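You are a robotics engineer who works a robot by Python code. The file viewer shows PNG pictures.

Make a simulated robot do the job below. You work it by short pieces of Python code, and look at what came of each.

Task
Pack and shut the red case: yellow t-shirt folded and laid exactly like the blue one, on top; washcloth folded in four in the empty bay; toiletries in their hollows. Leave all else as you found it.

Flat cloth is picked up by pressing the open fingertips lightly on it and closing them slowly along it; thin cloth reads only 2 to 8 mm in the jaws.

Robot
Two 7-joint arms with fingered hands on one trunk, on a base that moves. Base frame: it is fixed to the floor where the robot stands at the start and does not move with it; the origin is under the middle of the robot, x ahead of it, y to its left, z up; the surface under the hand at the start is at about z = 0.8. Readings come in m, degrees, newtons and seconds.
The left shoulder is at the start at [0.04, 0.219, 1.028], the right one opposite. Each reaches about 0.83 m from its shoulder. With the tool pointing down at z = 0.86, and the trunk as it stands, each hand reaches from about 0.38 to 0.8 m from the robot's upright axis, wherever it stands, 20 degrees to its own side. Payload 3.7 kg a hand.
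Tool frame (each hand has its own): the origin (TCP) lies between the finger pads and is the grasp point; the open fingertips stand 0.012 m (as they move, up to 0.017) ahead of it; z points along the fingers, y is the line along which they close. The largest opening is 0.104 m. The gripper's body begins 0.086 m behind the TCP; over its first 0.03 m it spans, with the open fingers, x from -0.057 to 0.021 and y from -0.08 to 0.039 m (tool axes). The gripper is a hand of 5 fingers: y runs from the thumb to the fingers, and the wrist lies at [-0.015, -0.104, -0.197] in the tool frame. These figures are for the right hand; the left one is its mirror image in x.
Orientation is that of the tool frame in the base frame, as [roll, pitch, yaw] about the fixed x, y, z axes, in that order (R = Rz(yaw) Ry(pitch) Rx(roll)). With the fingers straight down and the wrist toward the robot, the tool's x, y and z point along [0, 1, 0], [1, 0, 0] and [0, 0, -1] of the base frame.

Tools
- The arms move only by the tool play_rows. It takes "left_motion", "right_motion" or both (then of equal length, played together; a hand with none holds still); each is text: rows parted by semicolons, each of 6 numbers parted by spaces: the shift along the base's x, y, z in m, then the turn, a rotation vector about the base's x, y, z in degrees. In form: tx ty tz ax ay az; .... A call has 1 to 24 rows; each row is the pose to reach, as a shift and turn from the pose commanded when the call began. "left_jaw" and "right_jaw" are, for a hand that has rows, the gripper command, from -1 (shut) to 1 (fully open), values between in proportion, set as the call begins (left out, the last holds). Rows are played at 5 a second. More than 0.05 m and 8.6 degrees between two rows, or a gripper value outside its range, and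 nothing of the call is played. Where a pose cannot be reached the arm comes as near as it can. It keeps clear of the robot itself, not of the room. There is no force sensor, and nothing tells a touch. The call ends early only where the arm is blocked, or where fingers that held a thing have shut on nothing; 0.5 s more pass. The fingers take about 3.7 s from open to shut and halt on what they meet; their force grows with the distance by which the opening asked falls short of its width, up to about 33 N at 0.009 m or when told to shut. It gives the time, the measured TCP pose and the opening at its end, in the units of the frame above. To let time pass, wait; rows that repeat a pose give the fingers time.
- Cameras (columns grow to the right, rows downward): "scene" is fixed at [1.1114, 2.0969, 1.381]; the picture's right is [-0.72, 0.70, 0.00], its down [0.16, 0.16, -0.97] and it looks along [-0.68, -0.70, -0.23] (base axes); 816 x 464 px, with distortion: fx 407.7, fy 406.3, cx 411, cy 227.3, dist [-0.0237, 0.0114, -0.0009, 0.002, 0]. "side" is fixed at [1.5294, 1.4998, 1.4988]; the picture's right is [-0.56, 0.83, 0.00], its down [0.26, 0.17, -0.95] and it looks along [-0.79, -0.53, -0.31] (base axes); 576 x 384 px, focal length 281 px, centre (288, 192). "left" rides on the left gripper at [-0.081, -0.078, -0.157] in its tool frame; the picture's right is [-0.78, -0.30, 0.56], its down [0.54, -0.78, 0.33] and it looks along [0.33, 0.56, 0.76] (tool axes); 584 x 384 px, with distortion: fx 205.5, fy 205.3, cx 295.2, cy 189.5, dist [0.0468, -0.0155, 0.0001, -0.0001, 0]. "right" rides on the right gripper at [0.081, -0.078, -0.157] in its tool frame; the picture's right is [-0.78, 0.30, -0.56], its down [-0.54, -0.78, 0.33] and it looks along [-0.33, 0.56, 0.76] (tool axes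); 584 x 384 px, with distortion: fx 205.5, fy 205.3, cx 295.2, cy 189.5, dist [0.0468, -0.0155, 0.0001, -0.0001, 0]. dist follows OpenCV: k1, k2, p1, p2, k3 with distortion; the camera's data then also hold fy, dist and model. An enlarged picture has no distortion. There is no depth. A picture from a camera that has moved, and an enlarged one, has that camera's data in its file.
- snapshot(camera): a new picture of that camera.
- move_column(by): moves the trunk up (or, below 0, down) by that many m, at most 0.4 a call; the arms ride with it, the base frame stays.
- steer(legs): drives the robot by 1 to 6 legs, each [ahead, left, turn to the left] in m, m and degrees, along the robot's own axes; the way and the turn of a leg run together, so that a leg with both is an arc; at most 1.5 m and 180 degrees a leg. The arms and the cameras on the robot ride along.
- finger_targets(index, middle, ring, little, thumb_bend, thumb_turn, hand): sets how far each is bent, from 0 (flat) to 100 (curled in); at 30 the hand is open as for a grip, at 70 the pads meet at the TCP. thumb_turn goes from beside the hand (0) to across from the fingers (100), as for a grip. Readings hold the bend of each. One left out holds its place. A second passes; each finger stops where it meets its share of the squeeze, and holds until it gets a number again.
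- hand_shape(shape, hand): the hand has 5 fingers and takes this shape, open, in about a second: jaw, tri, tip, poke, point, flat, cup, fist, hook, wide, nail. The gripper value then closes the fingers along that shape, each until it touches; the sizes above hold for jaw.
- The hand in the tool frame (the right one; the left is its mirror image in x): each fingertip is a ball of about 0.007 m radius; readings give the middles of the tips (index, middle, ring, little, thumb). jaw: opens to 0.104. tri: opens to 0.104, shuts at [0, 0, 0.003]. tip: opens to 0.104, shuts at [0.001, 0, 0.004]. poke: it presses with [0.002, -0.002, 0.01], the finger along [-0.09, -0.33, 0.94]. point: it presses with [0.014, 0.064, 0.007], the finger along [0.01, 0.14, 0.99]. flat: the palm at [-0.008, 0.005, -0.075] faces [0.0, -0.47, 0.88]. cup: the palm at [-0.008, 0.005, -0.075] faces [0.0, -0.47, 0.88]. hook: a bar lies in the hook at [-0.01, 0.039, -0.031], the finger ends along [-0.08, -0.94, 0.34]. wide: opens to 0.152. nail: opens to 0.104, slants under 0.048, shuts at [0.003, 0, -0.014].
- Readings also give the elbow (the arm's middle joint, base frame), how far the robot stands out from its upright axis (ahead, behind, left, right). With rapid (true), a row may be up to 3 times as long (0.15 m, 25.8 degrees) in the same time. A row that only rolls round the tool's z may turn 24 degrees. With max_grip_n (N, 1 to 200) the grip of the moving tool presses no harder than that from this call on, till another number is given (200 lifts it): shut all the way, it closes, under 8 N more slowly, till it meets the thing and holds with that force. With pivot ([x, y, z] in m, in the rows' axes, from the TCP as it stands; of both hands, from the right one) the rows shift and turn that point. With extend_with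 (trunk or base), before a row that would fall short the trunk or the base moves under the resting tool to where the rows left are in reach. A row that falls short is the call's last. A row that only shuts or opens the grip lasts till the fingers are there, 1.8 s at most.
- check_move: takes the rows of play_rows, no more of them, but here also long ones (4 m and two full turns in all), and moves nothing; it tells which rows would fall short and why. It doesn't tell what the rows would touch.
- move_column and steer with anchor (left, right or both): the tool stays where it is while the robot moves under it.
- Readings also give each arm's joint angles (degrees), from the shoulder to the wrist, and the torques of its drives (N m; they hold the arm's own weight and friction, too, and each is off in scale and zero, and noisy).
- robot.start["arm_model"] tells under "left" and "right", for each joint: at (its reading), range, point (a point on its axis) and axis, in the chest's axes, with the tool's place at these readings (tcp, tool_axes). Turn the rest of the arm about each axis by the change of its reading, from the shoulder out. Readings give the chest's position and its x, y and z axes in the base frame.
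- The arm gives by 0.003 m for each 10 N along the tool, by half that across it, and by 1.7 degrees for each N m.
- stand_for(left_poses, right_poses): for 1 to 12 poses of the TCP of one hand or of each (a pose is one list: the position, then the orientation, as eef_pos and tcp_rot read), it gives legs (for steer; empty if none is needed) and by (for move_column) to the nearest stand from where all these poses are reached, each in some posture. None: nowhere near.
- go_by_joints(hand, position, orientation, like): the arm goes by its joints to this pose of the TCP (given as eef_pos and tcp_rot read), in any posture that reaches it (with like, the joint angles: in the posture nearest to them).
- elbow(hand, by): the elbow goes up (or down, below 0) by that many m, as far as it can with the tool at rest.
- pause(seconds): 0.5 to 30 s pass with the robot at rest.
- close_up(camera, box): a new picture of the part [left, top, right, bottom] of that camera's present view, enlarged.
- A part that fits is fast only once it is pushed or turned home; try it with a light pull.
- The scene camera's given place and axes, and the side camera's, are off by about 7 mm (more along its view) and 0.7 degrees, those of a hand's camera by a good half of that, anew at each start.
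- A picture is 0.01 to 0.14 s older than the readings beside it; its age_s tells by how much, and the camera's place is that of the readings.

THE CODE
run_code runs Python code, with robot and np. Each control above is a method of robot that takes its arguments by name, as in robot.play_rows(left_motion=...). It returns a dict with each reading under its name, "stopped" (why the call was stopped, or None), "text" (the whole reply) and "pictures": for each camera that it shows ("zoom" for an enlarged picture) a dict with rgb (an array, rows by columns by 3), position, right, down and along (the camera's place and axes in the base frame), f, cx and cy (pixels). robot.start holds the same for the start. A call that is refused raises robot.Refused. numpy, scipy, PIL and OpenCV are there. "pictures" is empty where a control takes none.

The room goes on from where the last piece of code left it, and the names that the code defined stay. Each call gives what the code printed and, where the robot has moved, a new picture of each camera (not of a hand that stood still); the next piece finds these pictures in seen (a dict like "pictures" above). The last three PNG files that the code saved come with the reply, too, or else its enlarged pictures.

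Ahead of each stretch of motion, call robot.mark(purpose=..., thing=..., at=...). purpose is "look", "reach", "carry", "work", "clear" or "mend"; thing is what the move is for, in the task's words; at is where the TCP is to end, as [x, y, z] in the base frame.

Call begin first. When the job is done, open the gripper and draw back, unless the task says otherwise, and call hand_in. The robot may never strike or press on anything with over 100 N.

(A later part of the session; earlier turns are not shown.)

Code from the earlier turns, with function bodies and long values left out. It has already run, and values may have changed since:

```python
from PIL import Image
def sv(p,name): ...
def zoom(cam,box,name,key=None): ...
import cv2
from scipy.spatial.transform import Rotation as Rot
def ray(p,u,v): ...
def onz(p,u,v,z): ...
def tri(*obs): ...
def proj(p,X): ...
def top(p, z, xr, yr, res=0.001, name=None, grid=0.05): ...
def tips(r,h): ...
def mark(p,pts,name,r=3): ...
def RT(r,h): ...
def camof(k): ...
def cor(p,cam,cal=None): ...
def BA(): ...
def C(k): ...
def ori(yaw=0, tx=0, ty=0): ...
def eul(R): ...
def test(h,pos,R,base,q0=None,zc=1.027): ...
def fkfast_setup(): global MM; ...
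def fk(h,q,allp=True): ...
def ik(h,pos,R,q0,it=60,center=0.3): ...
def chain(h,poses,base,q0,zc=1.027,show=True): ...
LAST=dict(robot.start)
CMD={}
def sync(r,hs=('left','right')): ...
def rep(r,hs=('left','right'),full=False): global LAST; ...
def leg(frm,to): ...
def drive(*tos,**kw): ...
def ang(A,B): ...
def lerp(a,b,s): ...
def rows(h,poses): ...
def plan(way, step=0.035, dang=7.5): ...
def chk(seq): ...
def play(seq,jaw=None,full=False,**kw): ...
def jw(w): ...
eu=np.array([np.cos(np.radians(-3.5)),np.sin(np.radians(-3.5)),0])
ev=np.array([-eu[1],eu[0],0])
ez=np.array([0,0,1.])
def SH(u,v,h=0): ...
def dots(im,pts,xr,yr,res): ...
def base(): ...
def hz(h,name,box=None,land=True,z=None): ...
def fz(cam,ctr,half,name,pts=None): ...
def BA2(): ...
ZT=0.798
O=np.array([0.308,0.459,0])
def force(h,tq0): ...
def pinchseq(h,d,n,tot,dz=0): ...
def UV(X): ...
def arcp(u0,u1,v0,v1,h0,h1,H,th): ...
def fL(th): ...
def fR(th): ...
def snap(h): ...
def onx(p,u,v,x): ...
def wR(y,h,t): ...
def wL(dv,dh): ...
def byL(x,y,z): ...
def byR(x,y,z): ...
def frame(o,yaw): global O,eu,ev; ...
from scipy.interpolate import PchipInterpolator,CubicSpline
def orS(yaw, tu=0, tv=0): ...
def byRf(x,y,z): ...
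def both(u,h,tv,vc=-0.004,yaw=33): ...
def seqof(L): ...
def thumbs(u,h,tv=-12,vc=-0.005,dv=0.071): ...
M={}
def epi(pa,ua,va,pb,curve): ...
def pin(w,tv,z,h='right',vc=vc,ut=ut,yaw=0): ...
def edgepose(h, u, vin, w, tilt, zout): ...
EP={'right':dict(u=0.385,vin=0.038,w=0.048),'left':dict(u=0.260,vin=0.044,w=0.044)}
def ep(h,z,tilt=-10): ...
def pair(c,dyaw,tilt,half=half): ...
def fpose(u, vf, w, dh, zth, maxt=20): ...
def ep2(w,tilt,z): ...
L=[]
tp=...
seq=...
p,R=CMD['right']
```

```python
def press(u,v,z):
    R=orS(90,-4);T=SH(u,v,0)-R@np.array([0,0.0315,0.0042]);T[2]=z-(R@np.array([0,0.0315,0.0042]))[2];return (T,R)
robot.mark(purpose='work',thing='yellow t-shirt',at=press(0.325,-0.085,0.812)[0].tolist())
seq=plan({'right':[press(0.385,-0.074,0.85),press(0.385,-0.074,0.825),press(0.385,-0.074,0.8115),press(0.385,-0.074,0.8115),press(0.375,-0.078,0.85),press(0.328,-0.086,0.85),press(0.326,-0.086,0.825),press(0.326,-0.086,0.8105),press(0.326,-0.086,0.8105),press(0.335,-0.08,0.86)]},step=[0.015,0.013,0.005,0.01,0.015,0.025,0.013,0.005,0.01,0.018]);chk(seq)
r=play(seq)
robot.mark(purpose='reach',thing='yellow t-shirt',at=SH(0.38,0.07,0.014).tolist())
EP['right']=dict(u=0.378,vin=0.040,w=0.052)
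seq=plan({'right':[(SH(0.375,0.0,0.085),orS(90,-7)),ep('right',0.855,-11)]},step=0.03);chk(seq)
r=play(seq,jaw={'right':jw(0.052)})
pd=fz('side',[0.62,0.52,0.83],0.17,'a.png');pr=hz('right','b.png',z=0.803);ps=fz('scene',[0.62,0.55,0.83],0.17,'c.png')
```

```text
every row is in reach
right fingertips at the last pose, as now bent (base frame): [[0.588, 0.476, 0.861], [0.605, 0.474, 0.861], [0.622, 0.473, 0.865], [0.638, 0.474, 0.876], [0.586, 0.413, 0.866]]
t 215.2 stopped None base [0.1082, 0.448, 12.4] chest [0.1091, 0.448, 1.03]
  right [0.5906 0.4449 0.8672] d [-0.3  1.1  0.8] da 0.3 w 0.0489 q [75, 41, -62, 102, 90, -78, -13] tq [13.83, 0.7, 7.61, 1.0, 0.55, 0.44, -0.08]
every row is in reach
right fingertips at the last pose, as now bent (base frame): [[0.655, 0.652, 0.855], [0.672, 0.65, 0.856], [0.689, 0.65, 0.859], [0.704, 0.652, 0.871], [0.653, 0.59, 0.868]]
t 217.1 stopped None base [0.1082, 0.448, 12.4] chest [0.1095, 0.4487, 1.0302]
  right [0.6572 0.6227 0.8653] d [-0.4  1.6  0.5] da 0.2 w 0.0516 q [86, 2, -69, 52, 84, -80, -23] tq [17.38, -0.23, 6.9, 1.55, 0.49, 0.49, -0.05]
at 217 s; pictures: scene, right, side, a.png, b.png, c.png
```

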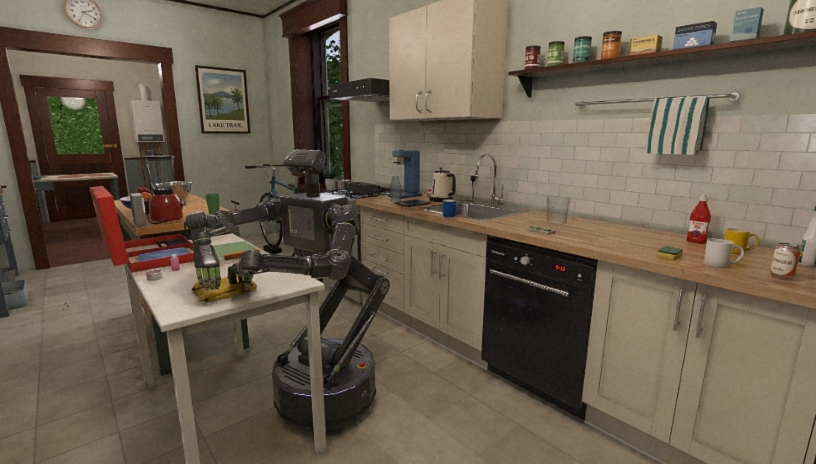

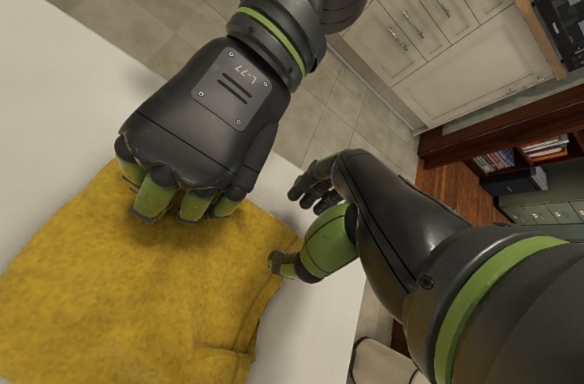

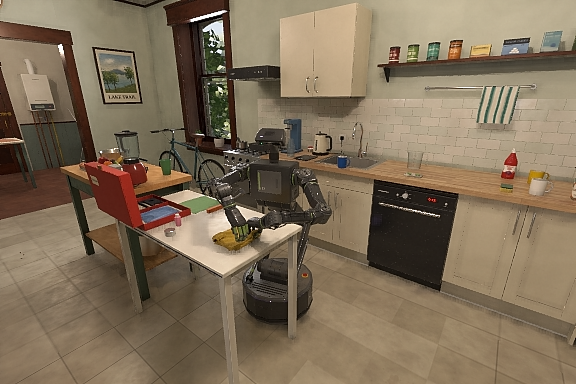

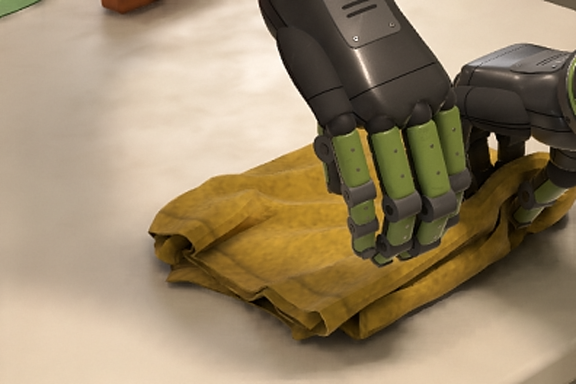

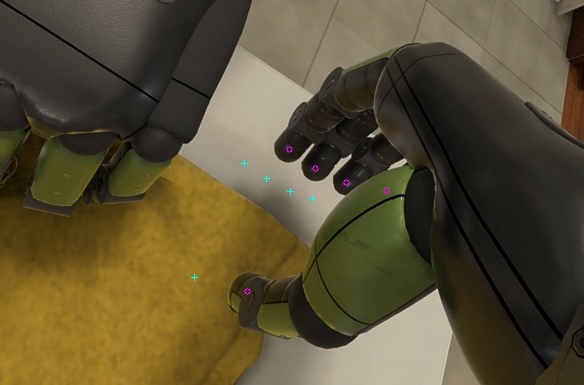

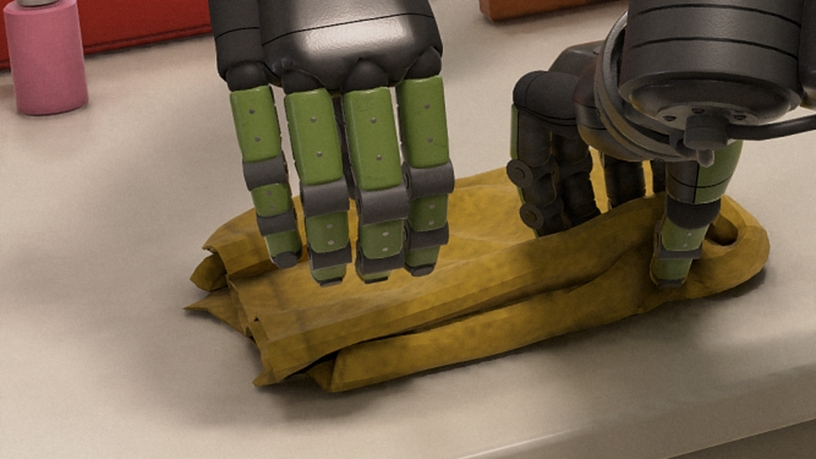

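```python
for n,o in {'low shoulder':[(pd,359,339),(ps,332,391)],'hem L':[(pd,324,334),(ps,272,383)],'colL':[(pd,293,336),(ps,252,382)],'colR':[(pd,165,281),(ps,183,308)],'hem R':[(pd,149,233),(ps,203,247)]}.items():
    X,e=tri(*o);M[n]=X;print(n,UV(X),e)
print([np.round(UV(onz(pd,u,v,0.803)),3).tolist() for u,v in((362,336),(420,305),(480,268))])
EP['right']=dict(u=0.376,vin=0.043,w=0.05)
r=play(plan({'right':[ep('right',0.812,-11),ep('right',0.8005,-11)]},step=[0.011,0.003]),jaw={'right':jw(0.05)})
print([np.round(UV(x),4).tolist() for x in tips(LAST,'right')[[0,1,4]]])
ps=fz('scene',[0.62,0.6,0.82],0.13,'c.png');pr=hz('right','b.png',land=False)
```

```text
low shoulder [0.4025 0.0857 0.0016] [0.0001, 0.0001]
hem L [0.4224 0.0811 0.0101] [0.0013, 0.0013]
colL [0.4268 0.059  0.0031] [0.0005, 0.0005]
colR [ 0.4349 -0.0493  0.0012] [0.0, 0.0]
hem R [ 0.4203 -0.0845  0.0143] [0.0005, 0.0005]
[[0.403, 0.089, 0.005], [0.36, 0.087, 0.005], [0.31, 0.08, 0.005]]
t 219.2 stopped None base [0.1082, 0.448, 12.4] chest [0.109, 0.449, 1.0294]
  right [0.6553 0.626  0.8121] d [-0.6  2.7  2. ] da 0.3 w 0.051 q [82, 2, -73, 53, 83, -74, -23] tq [15.0, -1.16, 5.21, 1.76, 0.37, -0.03, -0.15]
[[0.3689, 0.108, 0.005], [0.3858, 0.1084, 0.0046], [0.3752, 0.0446, 0.0173]]
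at 219 s; pictures: scene, right, side, c.png, b.png
```

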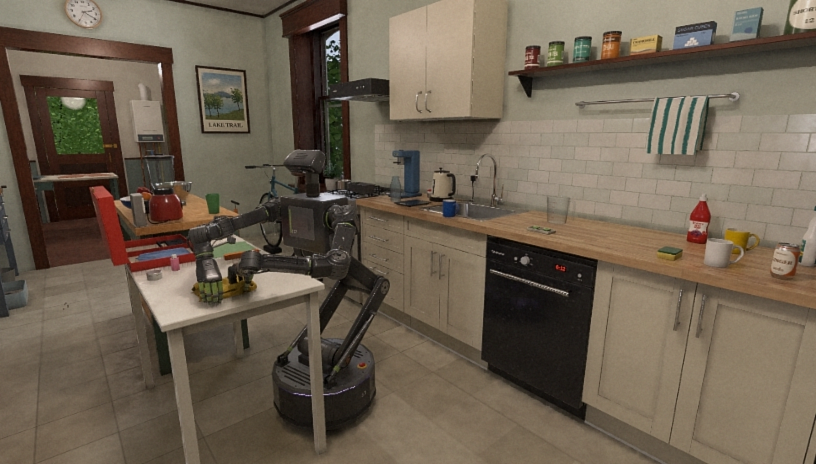

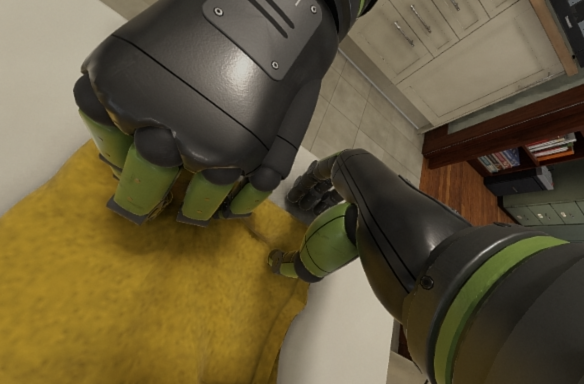

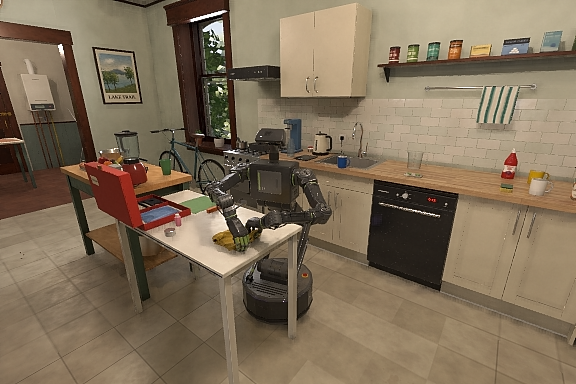

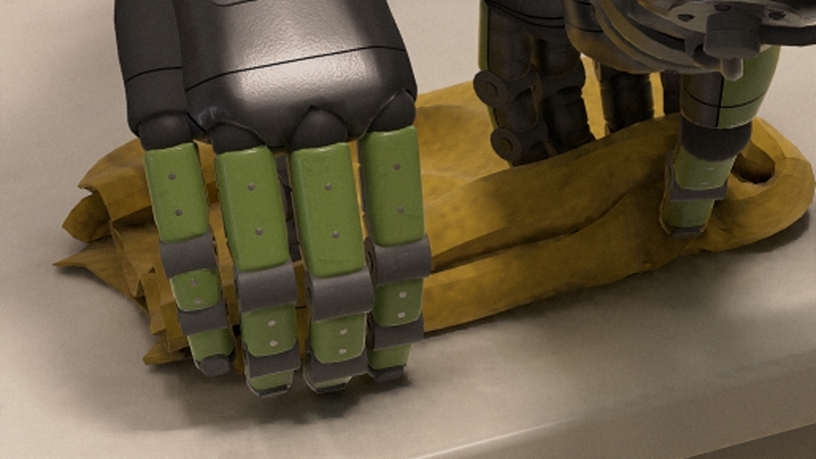

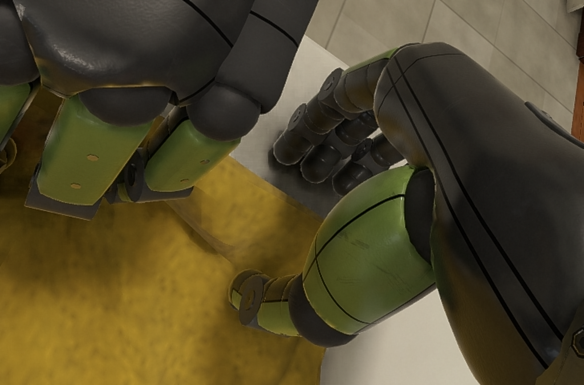

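```python
L=[];tp=-11
for k in range(1,12):
    w=max(0.004,0.05-0.0056*(k-0.3));tilt=max(tp-5,-min(28,np.degrees(np.arcsin(min(1,0.0115/(w+0.0145))))));tp=min(tilt,-11)
    L.append(edgepose('right',0.376,0.043,w,tp,0.8-0.001*(abs(tp)-11)/19))
chk({'right':L})
r=play({'right':L},jaw={'right':-1},full=True)
a=UV(LAST['left_eef_pos']);c=UV(LAST['right_eef_pos']);print(a,c)
pts=np.array([(0,0.0),(-0.006,0.034),(-0.026,0.076),(-0.058,0.112),(-0.098,0.143),(-0.135,0.178)]);cs=CubicSpline(np.linspace(0,1,6),pts);ss=np.linspace(0,1,19)[1:]
seq={'left':[(SH(a[0]-0.002*s,a[1]+cs(s)[0],a[2]+cs(s)[1]-0.005*s),orS(-90,-22*(1-s)-3*s)) for s in ss],'right':[(SH(c[0]+0.001,c[1]+cs(s)[0],c[2]+cs(s)[1]),orS(90,-28*(1-s)-3*s)) for s in ss]}
chk(seq)
robot.mark(purpose='carry',thing='yellow t-shirt',at=[0.70,-0.095,0.86])
r=play(seq,full=True)
pd=fz('side',[0.6,0.47,0.91],0.2,'a.png');ps=fz('scene',[0.6,0.47,0.91],0.24,'b.png');pr=hz('right','c.png',box=[80,130,340,320],land=False)
```

```text
every row is in reach
right fingertips at the last pose, as now bent (base frame): [[0.65, 0.63, 0.789], [0.667, 0.627, 0.789], [0.684, 0.627, 0.791], [0.7, 0.633, 0.801], [0.649, 0.572, 0.82]]
t 221.9 stopped None base [0.1082, 0.448, 12.4] chest [0.1086, 0.4493, 1.0298]
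  right [0.653  0.6042 0.8091] d [0.1 3.2 2.6] da 0.1 w 0.0 q [88, -8, -82, 34, 86, -85, -28] tq [14.36, 0.43, 2.9, 0.34, 0.12, 0.14, -0.13]
    bend [71.0, 71.0, 71.0, 72.0, 67.0, 100.0] tips [[0.0049, 0.0033, 0.0041], [-0.0096, 0.0037, 0.0044], [-0.0278, -0.0003, 0.0013], [-0.042, 0.0024, -0.012], [0.0, -0.015, 0.004]] elbow [0.4819, 0.3729, 1.0209]
[0.2611 0.0549 0.0284] [0.3757 0.056  0.0111]
every row is in reach
left fingertips at the last pose, as now bent (base frame): [[0.513, 0.481, 0.994], [0.528, 0.479, 0.994], [0.548, 0.484, 1.0], [0.562, 0.478, 1.011], [0.521, 0.498, 0.996]]
right fingertips at the last pose, as now bent (base frame): [[0.63, 0.476, 0.983], [0.644, 0.474, 0.983], [0.664, 0.468, 0.987], [0.679, 0.468, 0.999], [0.633, 0.457, 0.984]]
t 226.9 stopped None base [0.1082, 0.448, 12.4] chest [0.1096, 0.4474, 1.0309]
  left [0.5195 0.4856 0.9993] d [-0.2  1.1 -0.1] da 0.2 w 0.0 q [94, 16, -65, 84, 116, -84, -36] tq [15.21, -0.88, 7.69, 0.68, 0.57, 0.62, 0.01]
    bend [69.0, 70.0, 72.0, 72.0, 65.0, 100.0] tips [[-0.006, 0.0039, 0.0046], [0.0089, 0.0043, 0.0052], [0.0276, -0.0019, -0.0006], [0.043, 0.0017, -0.0123], [0.0005, -0.013, 0.0025]] elbow [0.3859, 0.805, 1.062]
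  right [0.6351 0.4713 0.9874] d [-1.3  1.1  0.3] da 0.3 w 0.0 q [94, 32, -65, 81, 100, -85, -18] tq [14.65, 0.82, 7.03, 0.25, 0.38, 0.57, -0.03]
    bend [69.0, 70.0, 71.0, 72.0, 68.0, 100.0] tips [[0.0058, 0.0059, 0.0061], [-0.0121, 0.0044, 0.0047], [-0.0278, -0.0003, 0.0013], [-0.042, 0.0024, -0.012], [0.0019, -0.0127, 0.0028]] elbow [0.497, 0.1539, 1.059]
at 228 s; pictures: scene, right, left, side, a.png, b.png, c.png
```

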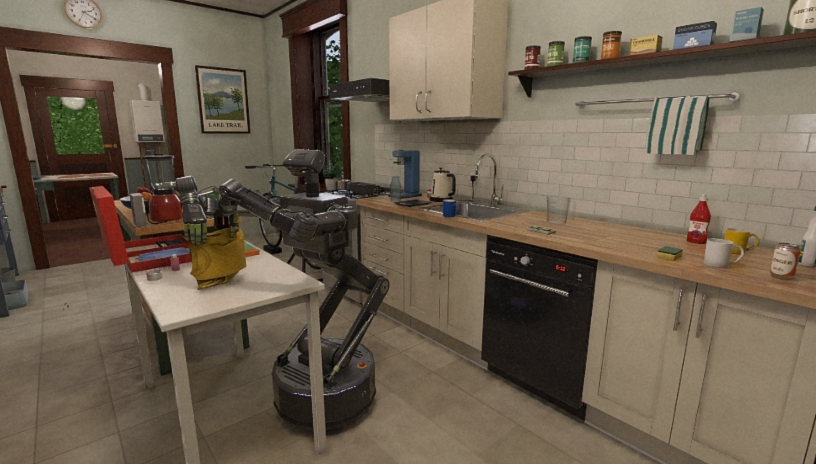

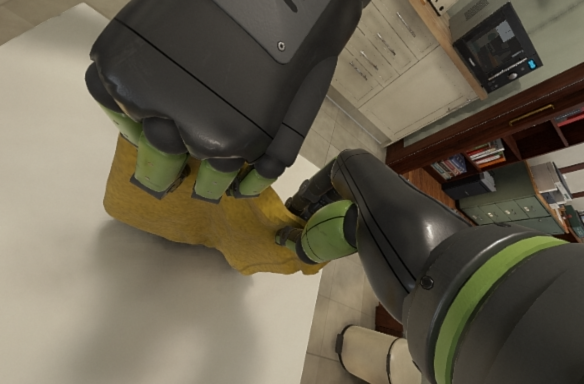

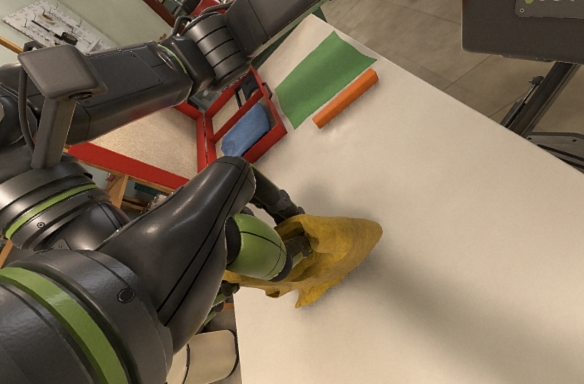

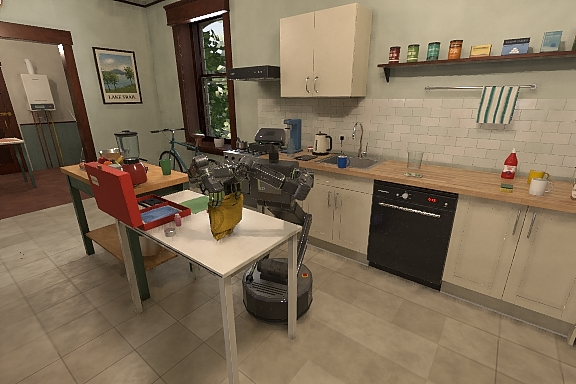

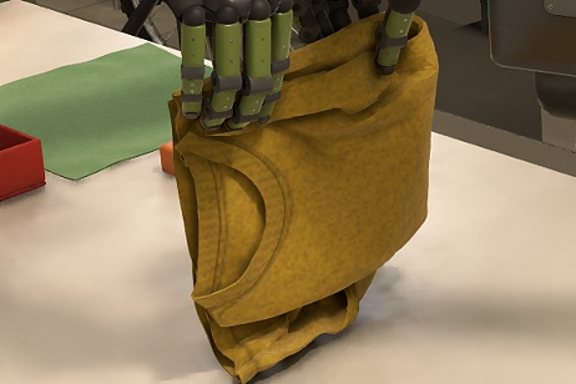

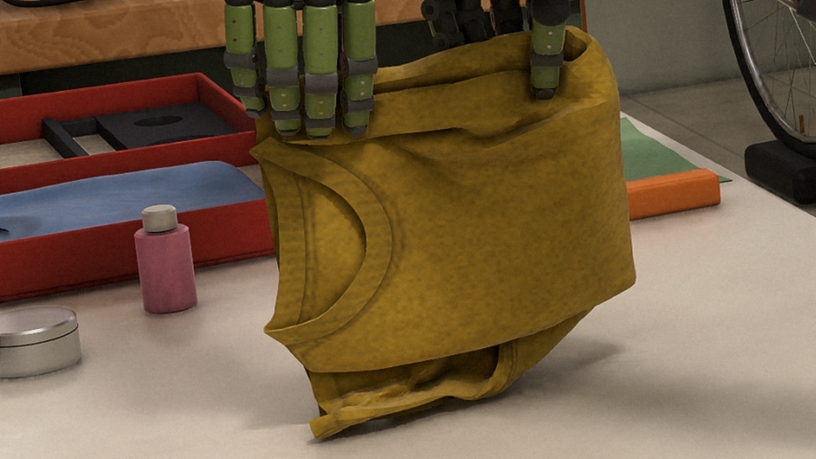

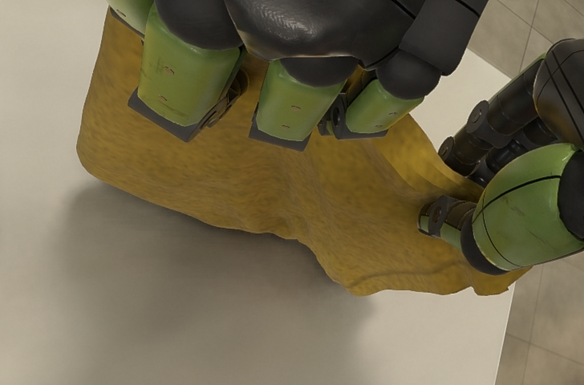

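```python
robot.mark(purpose='mend',thing='yellow t-shirt',at=[0.635,0.53,0.812])
cL,cR=CMD['left'][0].copy(),CMD['right'][0].copy();c0=(cL+cR)/2;half=(cR-cL)/2;half[2]=-0.006
pts=np.array([(0,0,0),(0,-0.05,0.018),(0,-0.12,0.018),(0,-0.16,0.004),(0,-0.125,-0.012),(0,-0.08,-0.034),(0,-0.035,-0.06),(0,0.008,-0.092),(0,0.042,-0.128),(0,0.062,-0.158),(0,0.068,-0.172)])
cs=CubicSpline(np.linspace(0,1,len(pts)),pts);ss=np.linspace(0,1,25)[1:]
def pair(c,dyaw,tilt):
    Rz=Rot.from_euler('z',dyaw,degrees=True).as_matrix()
    return {'left':(c-Rz@half,Rz@orS(-90,tilt)),'right':(c+Rz@half,Rz@orS(90,tilt))}
seq=seqof([pair(c0+cs(s),0,-3-19*max(0,(s-0.3)/0.7)) for s in ss]);print(seq['left'][-1][0],seq['right'][-1][0]);chk(seq)
r=play(seq)
pd=fz('side',[0.6,0.47,0.83],0.2,'a.png');ps=fz('scene',[0.6,0.47,0.83],0.2,'b.png');pr=hz('right','c.png',box=[0,150,380,384],land=False)
```

```text
[0.5197 0.5525 0.8273] [0.6364 0.5382 0.8153]
every row is in reach
left fingertips at the last pose, as now bent (base frame): [[0.513, 0.549, 0.824], [0.528, 0.546, 0.824], [0.548, 0.552, 0.827], [0.563, 0.55, 0.839], [0.521, 0.565, 0.82]]
right fingertips at the last pose, as now bent (base frame): [[0.63, 0.544, 0.809], [0.648, 0.54, 0.81], [0.664, 0.535, 0.815], [0.679, 0.54, 0.826], [0.633, 0.526, 0.818]]
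t 233.7 stopped None base [0.1082, 0.448, 12.4] chest [0.1091, 0.4487, 1.0307]
  left [0.5192 0.5547 0.8279] d [-0.5  2.2  0.6] da 0.3 w 0.0 q [71, 36, -72, 90, 127, -67, -67] tq [14.29, -1.07, 7.23, 2.15, 0.78, 0.17, 0.02]
  right [0.636  0.5398 0.8156] d [-0.4  1.6  0.3] da 0.2 w 0.0 q [85, 13, -79, 68, 86, -82, -16] tq [16.71, -0.24, 6.72, 0.97, 0.02, 0.17, -0.1]
at 234 s; pictures: scene, right, left, side, a.png, b.png, c.png
```

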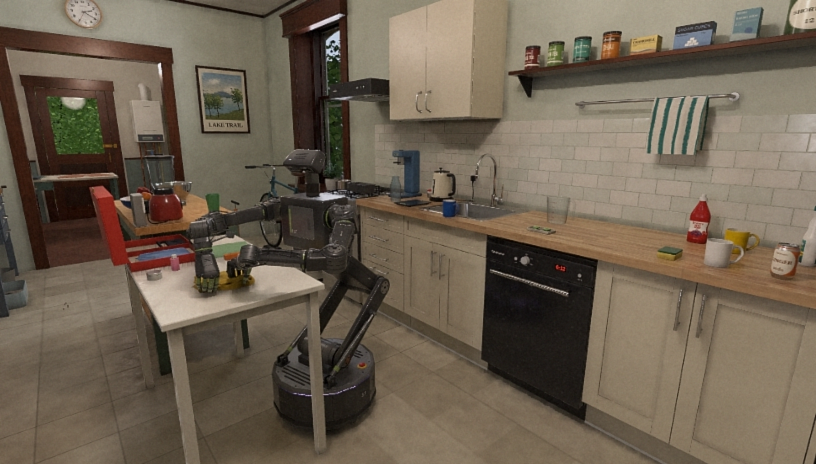

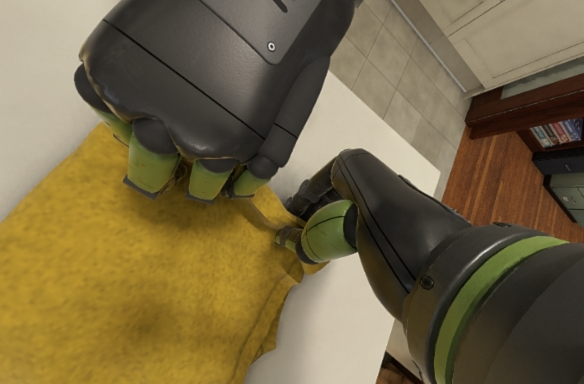

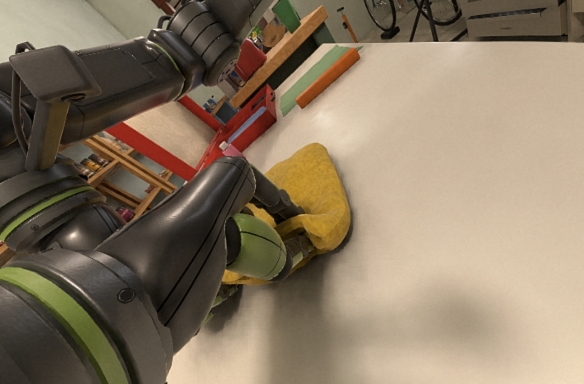

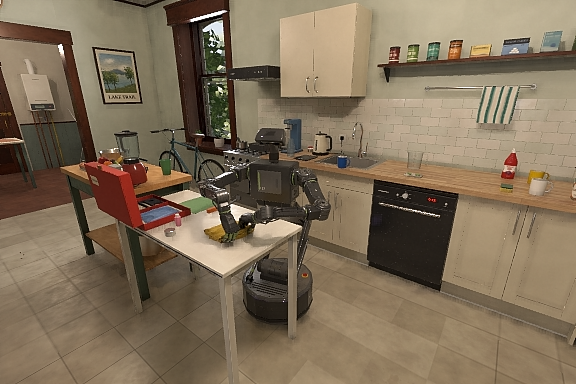

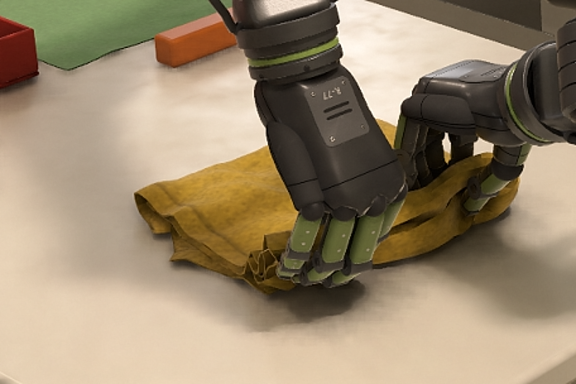

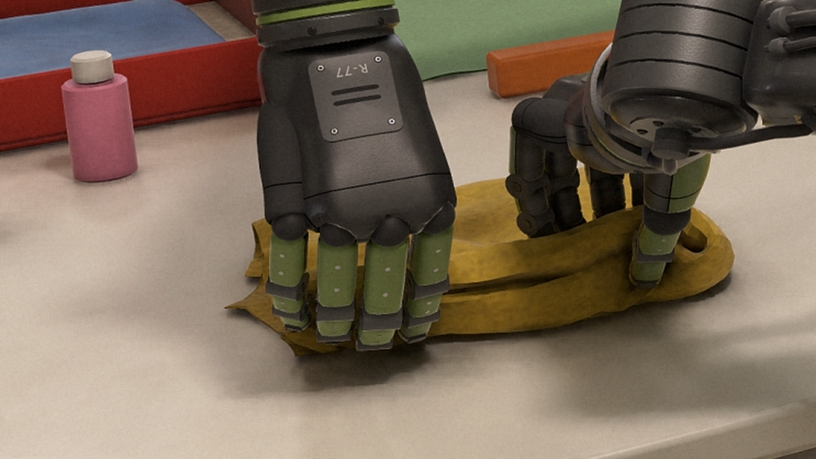

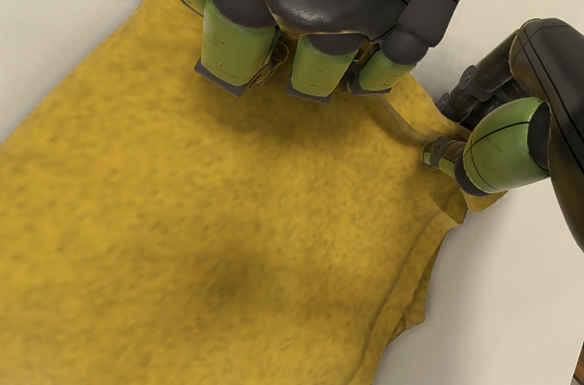

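```python
frame((0,0),-7.5);o=np.array(LAST['left_eef_pos'])-0.261*eu-0.055*ev;frame(o[:2],-7.5)
th=UV(tips(LAST,'right')[4]);print('thumb',th)
L=[]
for k in range(1,11):
    w=min(0.05,0.004+0.0056*k);d=w+0.0145;tilt=-min(22,np.degrees(np.arcsin(0.012/d)))
    L.append(edgepose('right',th[0],th[1]+0.002,w,tilt,max(0.8045,0.809-0.0015*k)))
p1,R1=L[-1]
CMDs=CMD['right'];CMD['right']=L[-1]
L+=plan({'right':[(p1+0.03*ez+0.004*ev,R1),(p1+0.06*ez-0.02*ev+0.005*eu,orS(90,-5)),(SH(0.39,-0.09,0.075),orS(88,2))]},step=[0.012,0.02,0.03])['right'];CMD['right']=CMDs
seq={'right':L};chk(seq)
r=play(seq,jaw={'right':jw(0.05)})
pd=fz('side',[0.62,0.44,0.83],0.13,'a.png');ps=fz('scene',[0.62,0.44,0.83],0.14,'b.png');pr=snap('right');top(pr,0.815,(0.43,0.76),(0.3,0.62),0.0006,'c.png',grid=0.025)
```

```text
thumb [0.3777 0.0418 0.0186]
every row is in reach
right fingertips at the last pose, as now bent (base frame): [[0.623, 0.401, 0.869], [0.64, 0.396, 0.87], [0.655, 0.391, 0.873], [0.67, 0.39, 0.886], [0.625, 0.383, 0.869]]
t 238.9 stopped None base [0.1082, 0.448, 12.4] chest [0.1092, 0.4475, 1.0302]
  right [0.6274 0.3949 0.8733] d [-0.8  0.8  0.3] da 0.2 w 0.051 q [76, 50, -63, 98, 98, -71, -24] tq [13.57, 1.03, 7.43, 1.5, 0.64, 0.62, -0.05]
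at 239 s; pictures: scene, right, side, a.png, b.png, c.png
```

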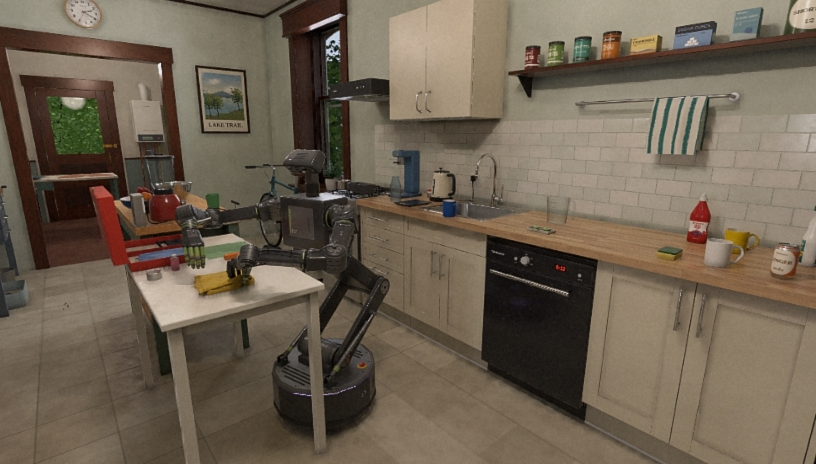

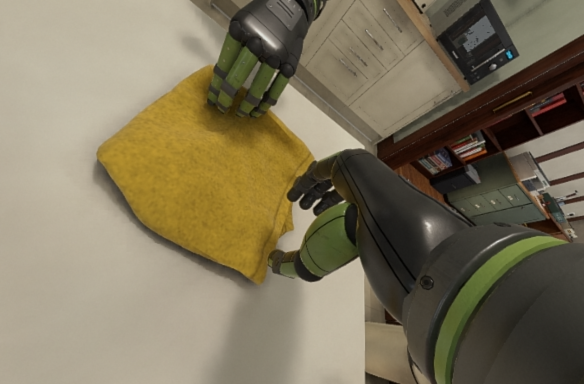

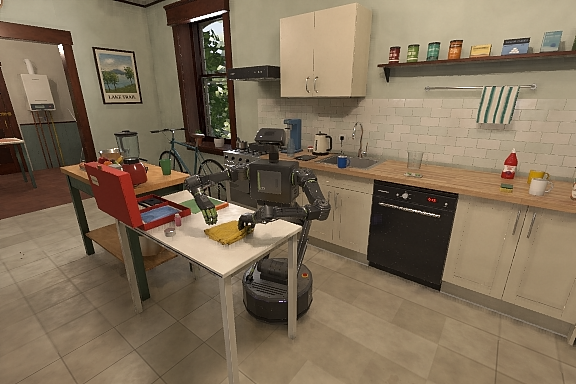

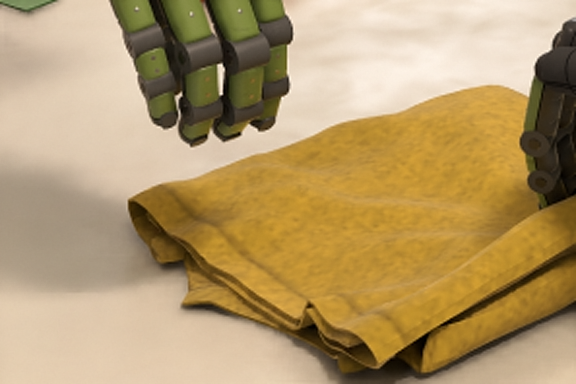

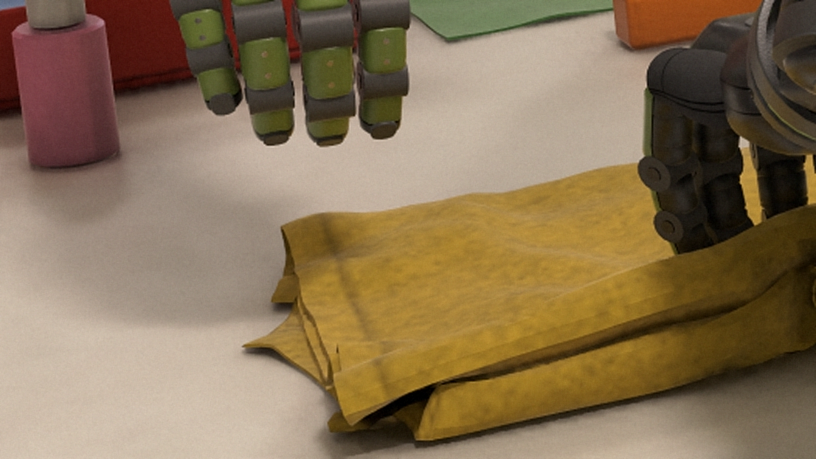

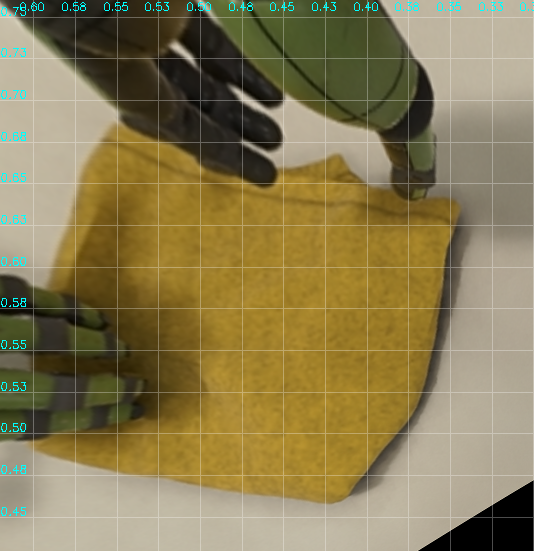

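```python
for n,o in {'flap edge':[(pd,158,262),(ps,272,302)],'outer':[(pd,128,202),(ps,281,227),(pr,261,284)],'colR':[(pd,181,305),(ps,242,347)],'colL':[(pd,338,370),(ps,328,428)],'hem L':[(pd,376,367),(ps,347,426)],'sh L':[(pd,422,372),(ps,417,441)]}.items():
    X,e=tri(*o);M[n]=X;print(n,UV(X),e)
print([np.round(UV(onz(pr,u,v,0.81)),3).tolist() for u,v in((97,157),(135,217),(180,247),(225,268),(261,284))])
```

```text
flap edge [ 0.4184 -0.0936  0.001 ] [0.0, 0.0]
outer [ 0.4071 -0.136   0.0143] [0.0017, 0.0007, 0.0014]
colR [ 0.4351 -0.05    0.0012] [0.0001, 0.0001]
colL [0.4257 0.0534 0.0028] [0.0, 0.0]
hem L [0.4233 0.0777 0.0115] [0.0006, 0.0006]
sh L [0.4039 0.0829 0.003 ] [0.0004, 0.0004]
[[0.221, -0.091, 0.012], [0.273, -0.125, 0.012], [0.318, -0.133, 0.012], [0.365, -0.135, 0.012], [0.409, -0.136, 0.012]]
at 239 s; pictures: none, as the robot has not moved
```

```python
U1=0.368
seq=plan({'right':[fpose(U1,-0.098,0.04,0.005,0.835),fpose(U1,-0.098,0.04,0.005,0.812),fpose(U1,-0.098,0.04,0.005,0.8005)]},step=[0.012,0.009,0.004])
r=play(seq,jaw={'right':jw(0.04)})
L=[fpose(U1,-0.098-0.0004*k,max(0.003,0.04-0.0056*(k-0.3)),0.005,0.8005) for k in range(1,10)]
r=play({'right':L},jaw={'right':-1},full=True)
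p,R=CMD['right'];print(UV(p))
seq=plan({'right':[(SH(U1,-0.106,0.035),orS(90,16)),(SH(U1,-0.09,0.058),orS(90,16)),(SH(U1,-0.068,0.062),orS(90,20))]},step=0.008)
r=play(seq,full=True)
pd=fz('side',[0.62,0.44,0.84],0.13,'a.png');ps=fz('scene',[0.62,0.44,0.84],0.14,'b.png');pr=hz('right','c.png',box=[130,130,370,330],land=False)
```

```text
t 241.6 stopped None base [0.1082, 0.448, 12.4] chest [0.1083, 0.4471, 1.0302]
  right [0.6011 0.3629 0.8096] d [-0.6  1.1  3.6] da 0.3 w 0.0408 q [64, 59, -62, 104, 100, -62, -33] tq [8.69, 1.69, 5.52, 0.55, 0.3, 0.11, -0.11]
t 243.9 stopped None base [0.1082, 0.4481, 12.4] chest [0.1083, 0.4471, 1.0307]
  right [0.6027 0.3773 0.809 ] d [-0.9  1.3  3.1] da 0.1 w 0.0 q [57, 61, -59, 104, 109, -51, -43] tq [8.49, 4.24, 6.37, 1.3, 0.31, 0.21, -0.18]
    bend [70.0, 70.0, 72.0, 72.0, 72.0, 100.0] tips [[0.0064, 0.0019, 0.0035], [-0.0108, 0.0052, 0.0052], [-0.0275, -0.0001, 0.001], [-0.0422, 0.0022, -0.012], [-0.0025, -0.0061, 0.0032]] elbow [0.393, 0.009, 0.95]
[ 0.368  -0.1112  0.0079]
t 246.6 stopped None base [0.1082, 0.448, 12.4] chest [0.109, 0.4473, 1.0308]
  right [0.609  0.4196 0.8603] d [-0.2  0.8  0.3] da 0.1 w 0.0 q [63, 56, -58, 104, 107, -52, -35] tq [11.44, 3.1, 8.21, 1.86, 0.85, 0.78, -0.09]
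    bend [70.0, 70.0, 72.0, 72.0, 72.0, 100.0] tips [[0.0064, 0.0019, 0.0035], [-0.0108, 0.0052, 0.0052], [-0.0275, -0.0001, 0.001], [-0.0422, 0.0022, -0.012], [-0.0021, -0.0068, 0.0018]] elbow [0.418, 0.0311, 0.9528]
at 247 s; pictures: scene, right, side, a.png, b.png, c.png
```

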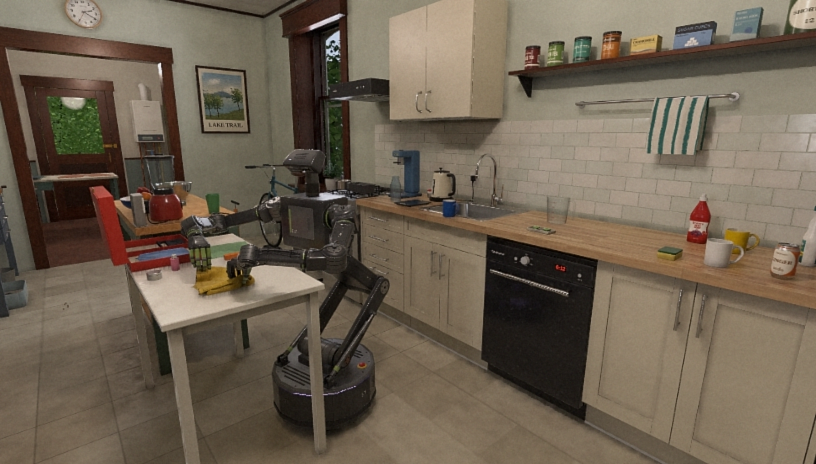

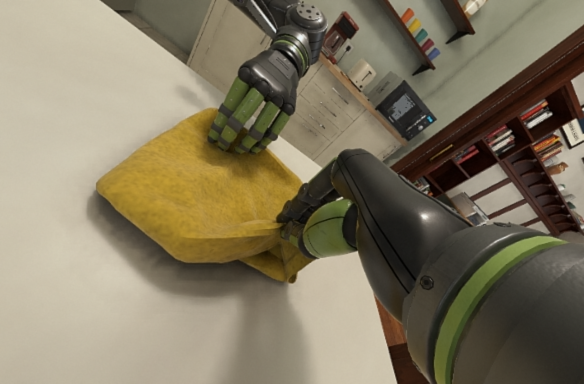

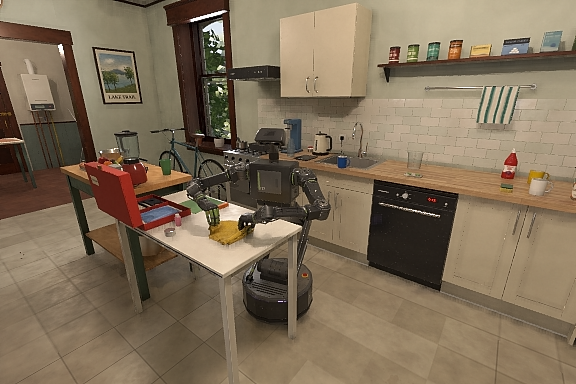

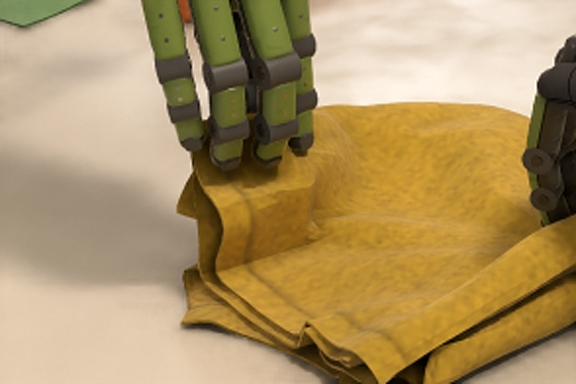

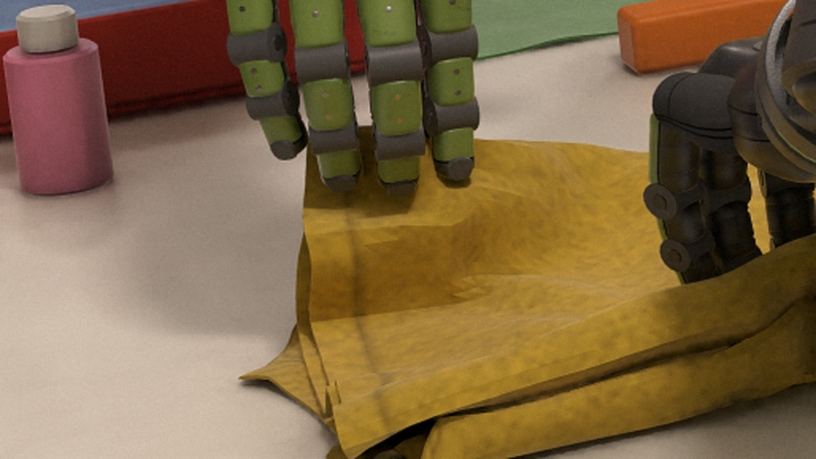

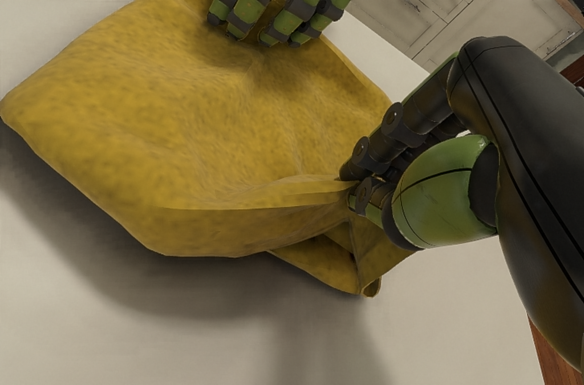

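```python
seq=plan({'right':[(SH(U1,-0.042,0.064),orS(90,20)),(SH(U1,-0.028,0.052),orS(90,24)),(SH(U1,-0.032,0.038),orS(90,26)),(SH(U1,-0.042,0.033),orS(90,28))]},step=0.008)
r=play(seq)
p,R=CMD['right']
r=play(plan({'right':[(p+0.004*ez,R),(p+0.025*ez+0.004*ev,orS(90,18)),(p+0.045*ez+0.015*ev,orS(90,2))]},step=[0.001,0.007,0.009]),jaw={'right':jw(0.04)})
pd=fz('side',[0.62,0.45,0.83],0.13,'a.png');pr=hz('right','b.png',box=[70,120,340,320],z=0.82);ps=fz('scene',[0.62,0.45,0.83],0.14,'c.png')
```

```text
t 249.5 stopped None base [0.1082, 0.448, 12.4] chest [0.1088, 0.4473, 1.0302]
  right [0.6121 0.4452 0.8319] d [-0.5  0.6  0.9] da 0.2 w 0.0 q [55, 54, -56, 102, 111, -44, -44] tq [11.12, 3.79, 8.02, 2.04, 0.95, 0.49, -0.12]
t 252.2 stopped None base [0.1082, 0.448, 12.4] chest [0.1091, 0.4476, 1.0288]
  right [0.614  0.4605 0.8771] d [-0.6  1.1  1.1] da 0.4 w 0.0413 q [81, 42, -69, 97, 96, -68, -18] tq [13.23, 0.14, 7.81, 0.99, 0.49, 0.74, -0.08]
at 252 s; pictures: scene, right, side, a.png, b.png, c.png
```

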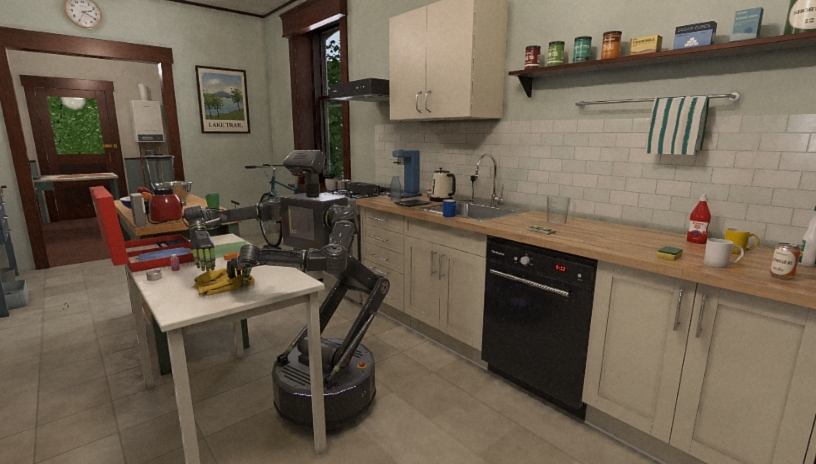

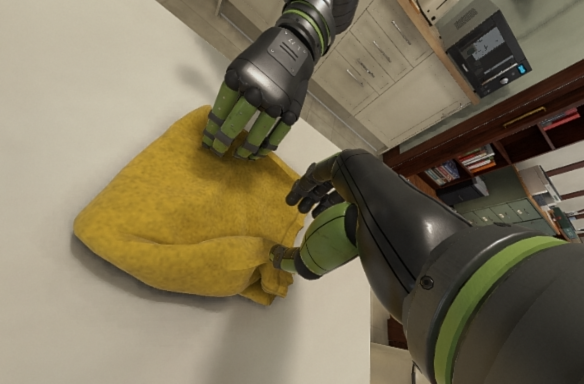

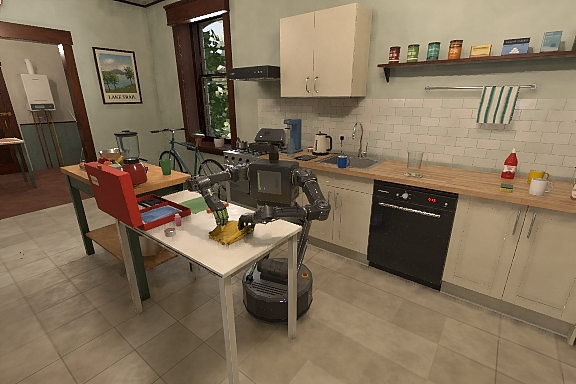

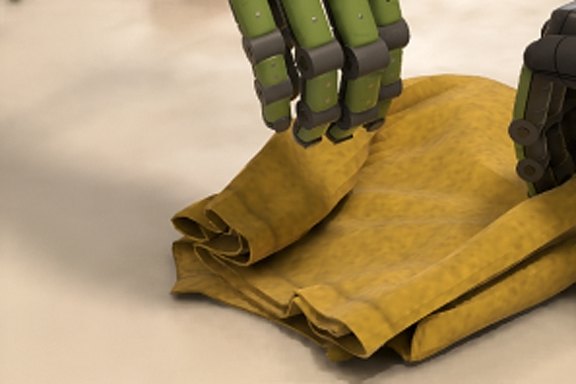

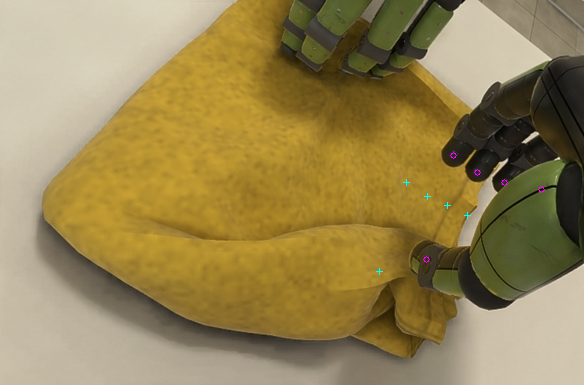

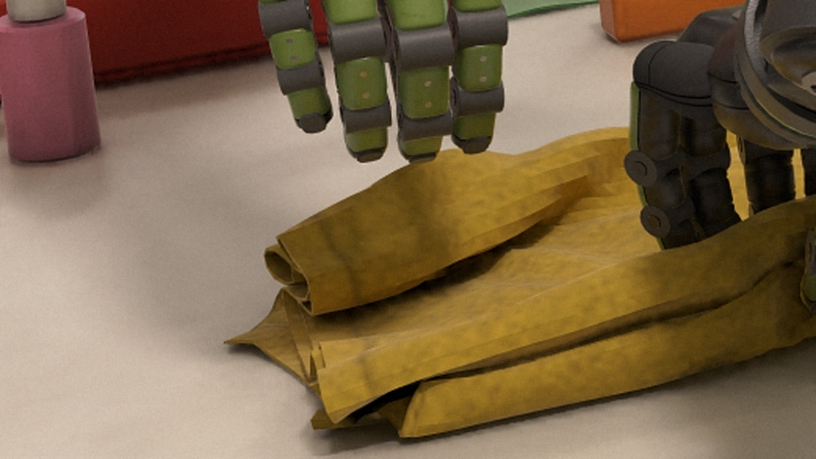

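```python
pr=hz('right','a.png',box=[150,90,440,330])
pd=fz('side',SH(0.33,-0.02,0.01),0.2,'b.png')
ps=fz('scene',SH(0.33,-0.02,0.01),0.2,'c.png')
print(tips(LAST,'right'),[UV(x) for x in tips(LAST,'right')])
```

```text
[[0.6113 0.4877 0.8742]
 [0.6286 0.4852 0.8739]
 [0.6446 0.485  0.8784]
 [0.6608 0.4841 0.8905]
 [0.6102 0.4315 0.8725]] [array([0.361 , 0.0006, 0.0762]), array([0.3785, 0.0003, 0.0759]), array([0.3944, 0.0023, 0.0804]), array([0.4106, 0.0035, 0.0925]), array([ 0.3673, -0.0553,  0.0745])]
at 252 s; pictures: a.png, b.png, c.png
```

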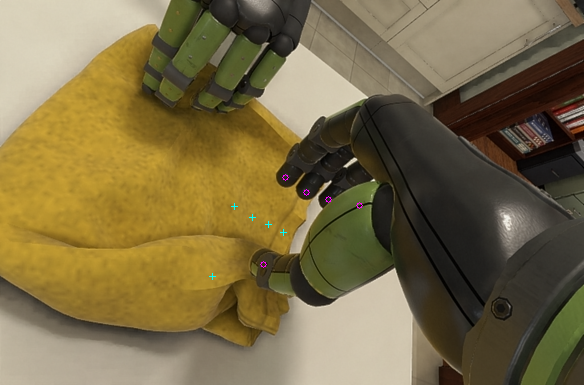

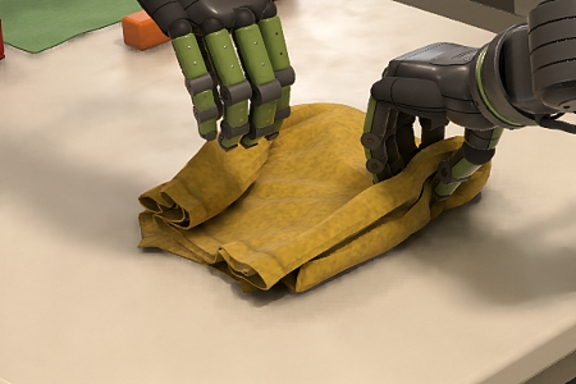

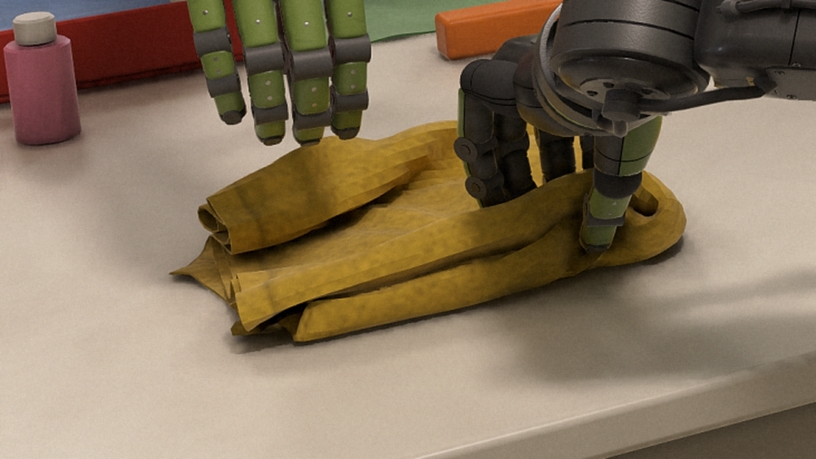

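```python
def topS(p,h,ur,vr,res=0.0005,name=None,g=0.02):
    us=np.arange(ur[1],ur[0],-res);vs=np.arange(vr[1],vr[0],-res)
    U,V=np.meshgrid(us,vs,indexing='ij');P_=O+U[...,None]*eu+V[...,None]*ev+(ZT+h)*ez
    uv=proj(p,P_).astype(np.float32)
    im=cv2.remap(np.ascontiguousarray(p['rgb']),uv[...,0],uv[...,1],cv2.INTER_CUBIC);ov=im.copy()
    for u in np.arange(np.ceil(ur[0]/g)*g,ur[1],g):
        r=int(round((ur[1]-u)/res));cv2.line(ov,(0,r),(im.shape[1],r),(255,255,255),1)
    for v in np.arange(np.ceil(vr[0]/g)*g,vr[1],g):
        c=int(round((vr[1]-v)/res));cv2.line(ov,(c,0),(c,im.shape[0]),(255,255,255),1)
    im=cv2.addWeighted(ov,0.25,im,0.75,0)
    for u in np.arange(np.ceil(ur[0]/g)*g,ur[1],g):
        r=int(round((ur[1]-u)/res));cv2.putText(im,'%.2f'%u,(0,r-2),0,0.38,(0,255,255),1)
    for v in np.arange(np.ceil(vr[0]/g)*g,vr[1],g):
        c=int(round((vr[1]-v)/res));cv2.putText(im,'%.2f'%v,(c-14,10),0,0.36,(0,255,255),1)
    if name: Image.fromarray(im).save(name)
    return im
pr0=cor(robot.close_up(camera='right',box=[100,90,380,330])['pictures']['zoom'],'right')
a=topS(pr0,0.015,(0.19,0.47),(-0.15,0.11));b=topS(pd,0.015,(0.19,0.47),(-0.15,0.11))
Image.fromarray(np.hstack([a,b])).save('a.png')
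pl=hz('left','b.png',box=[150,60,440,300],land=False)
```

```text
at 252 s; pictures: a.png, b.png
```

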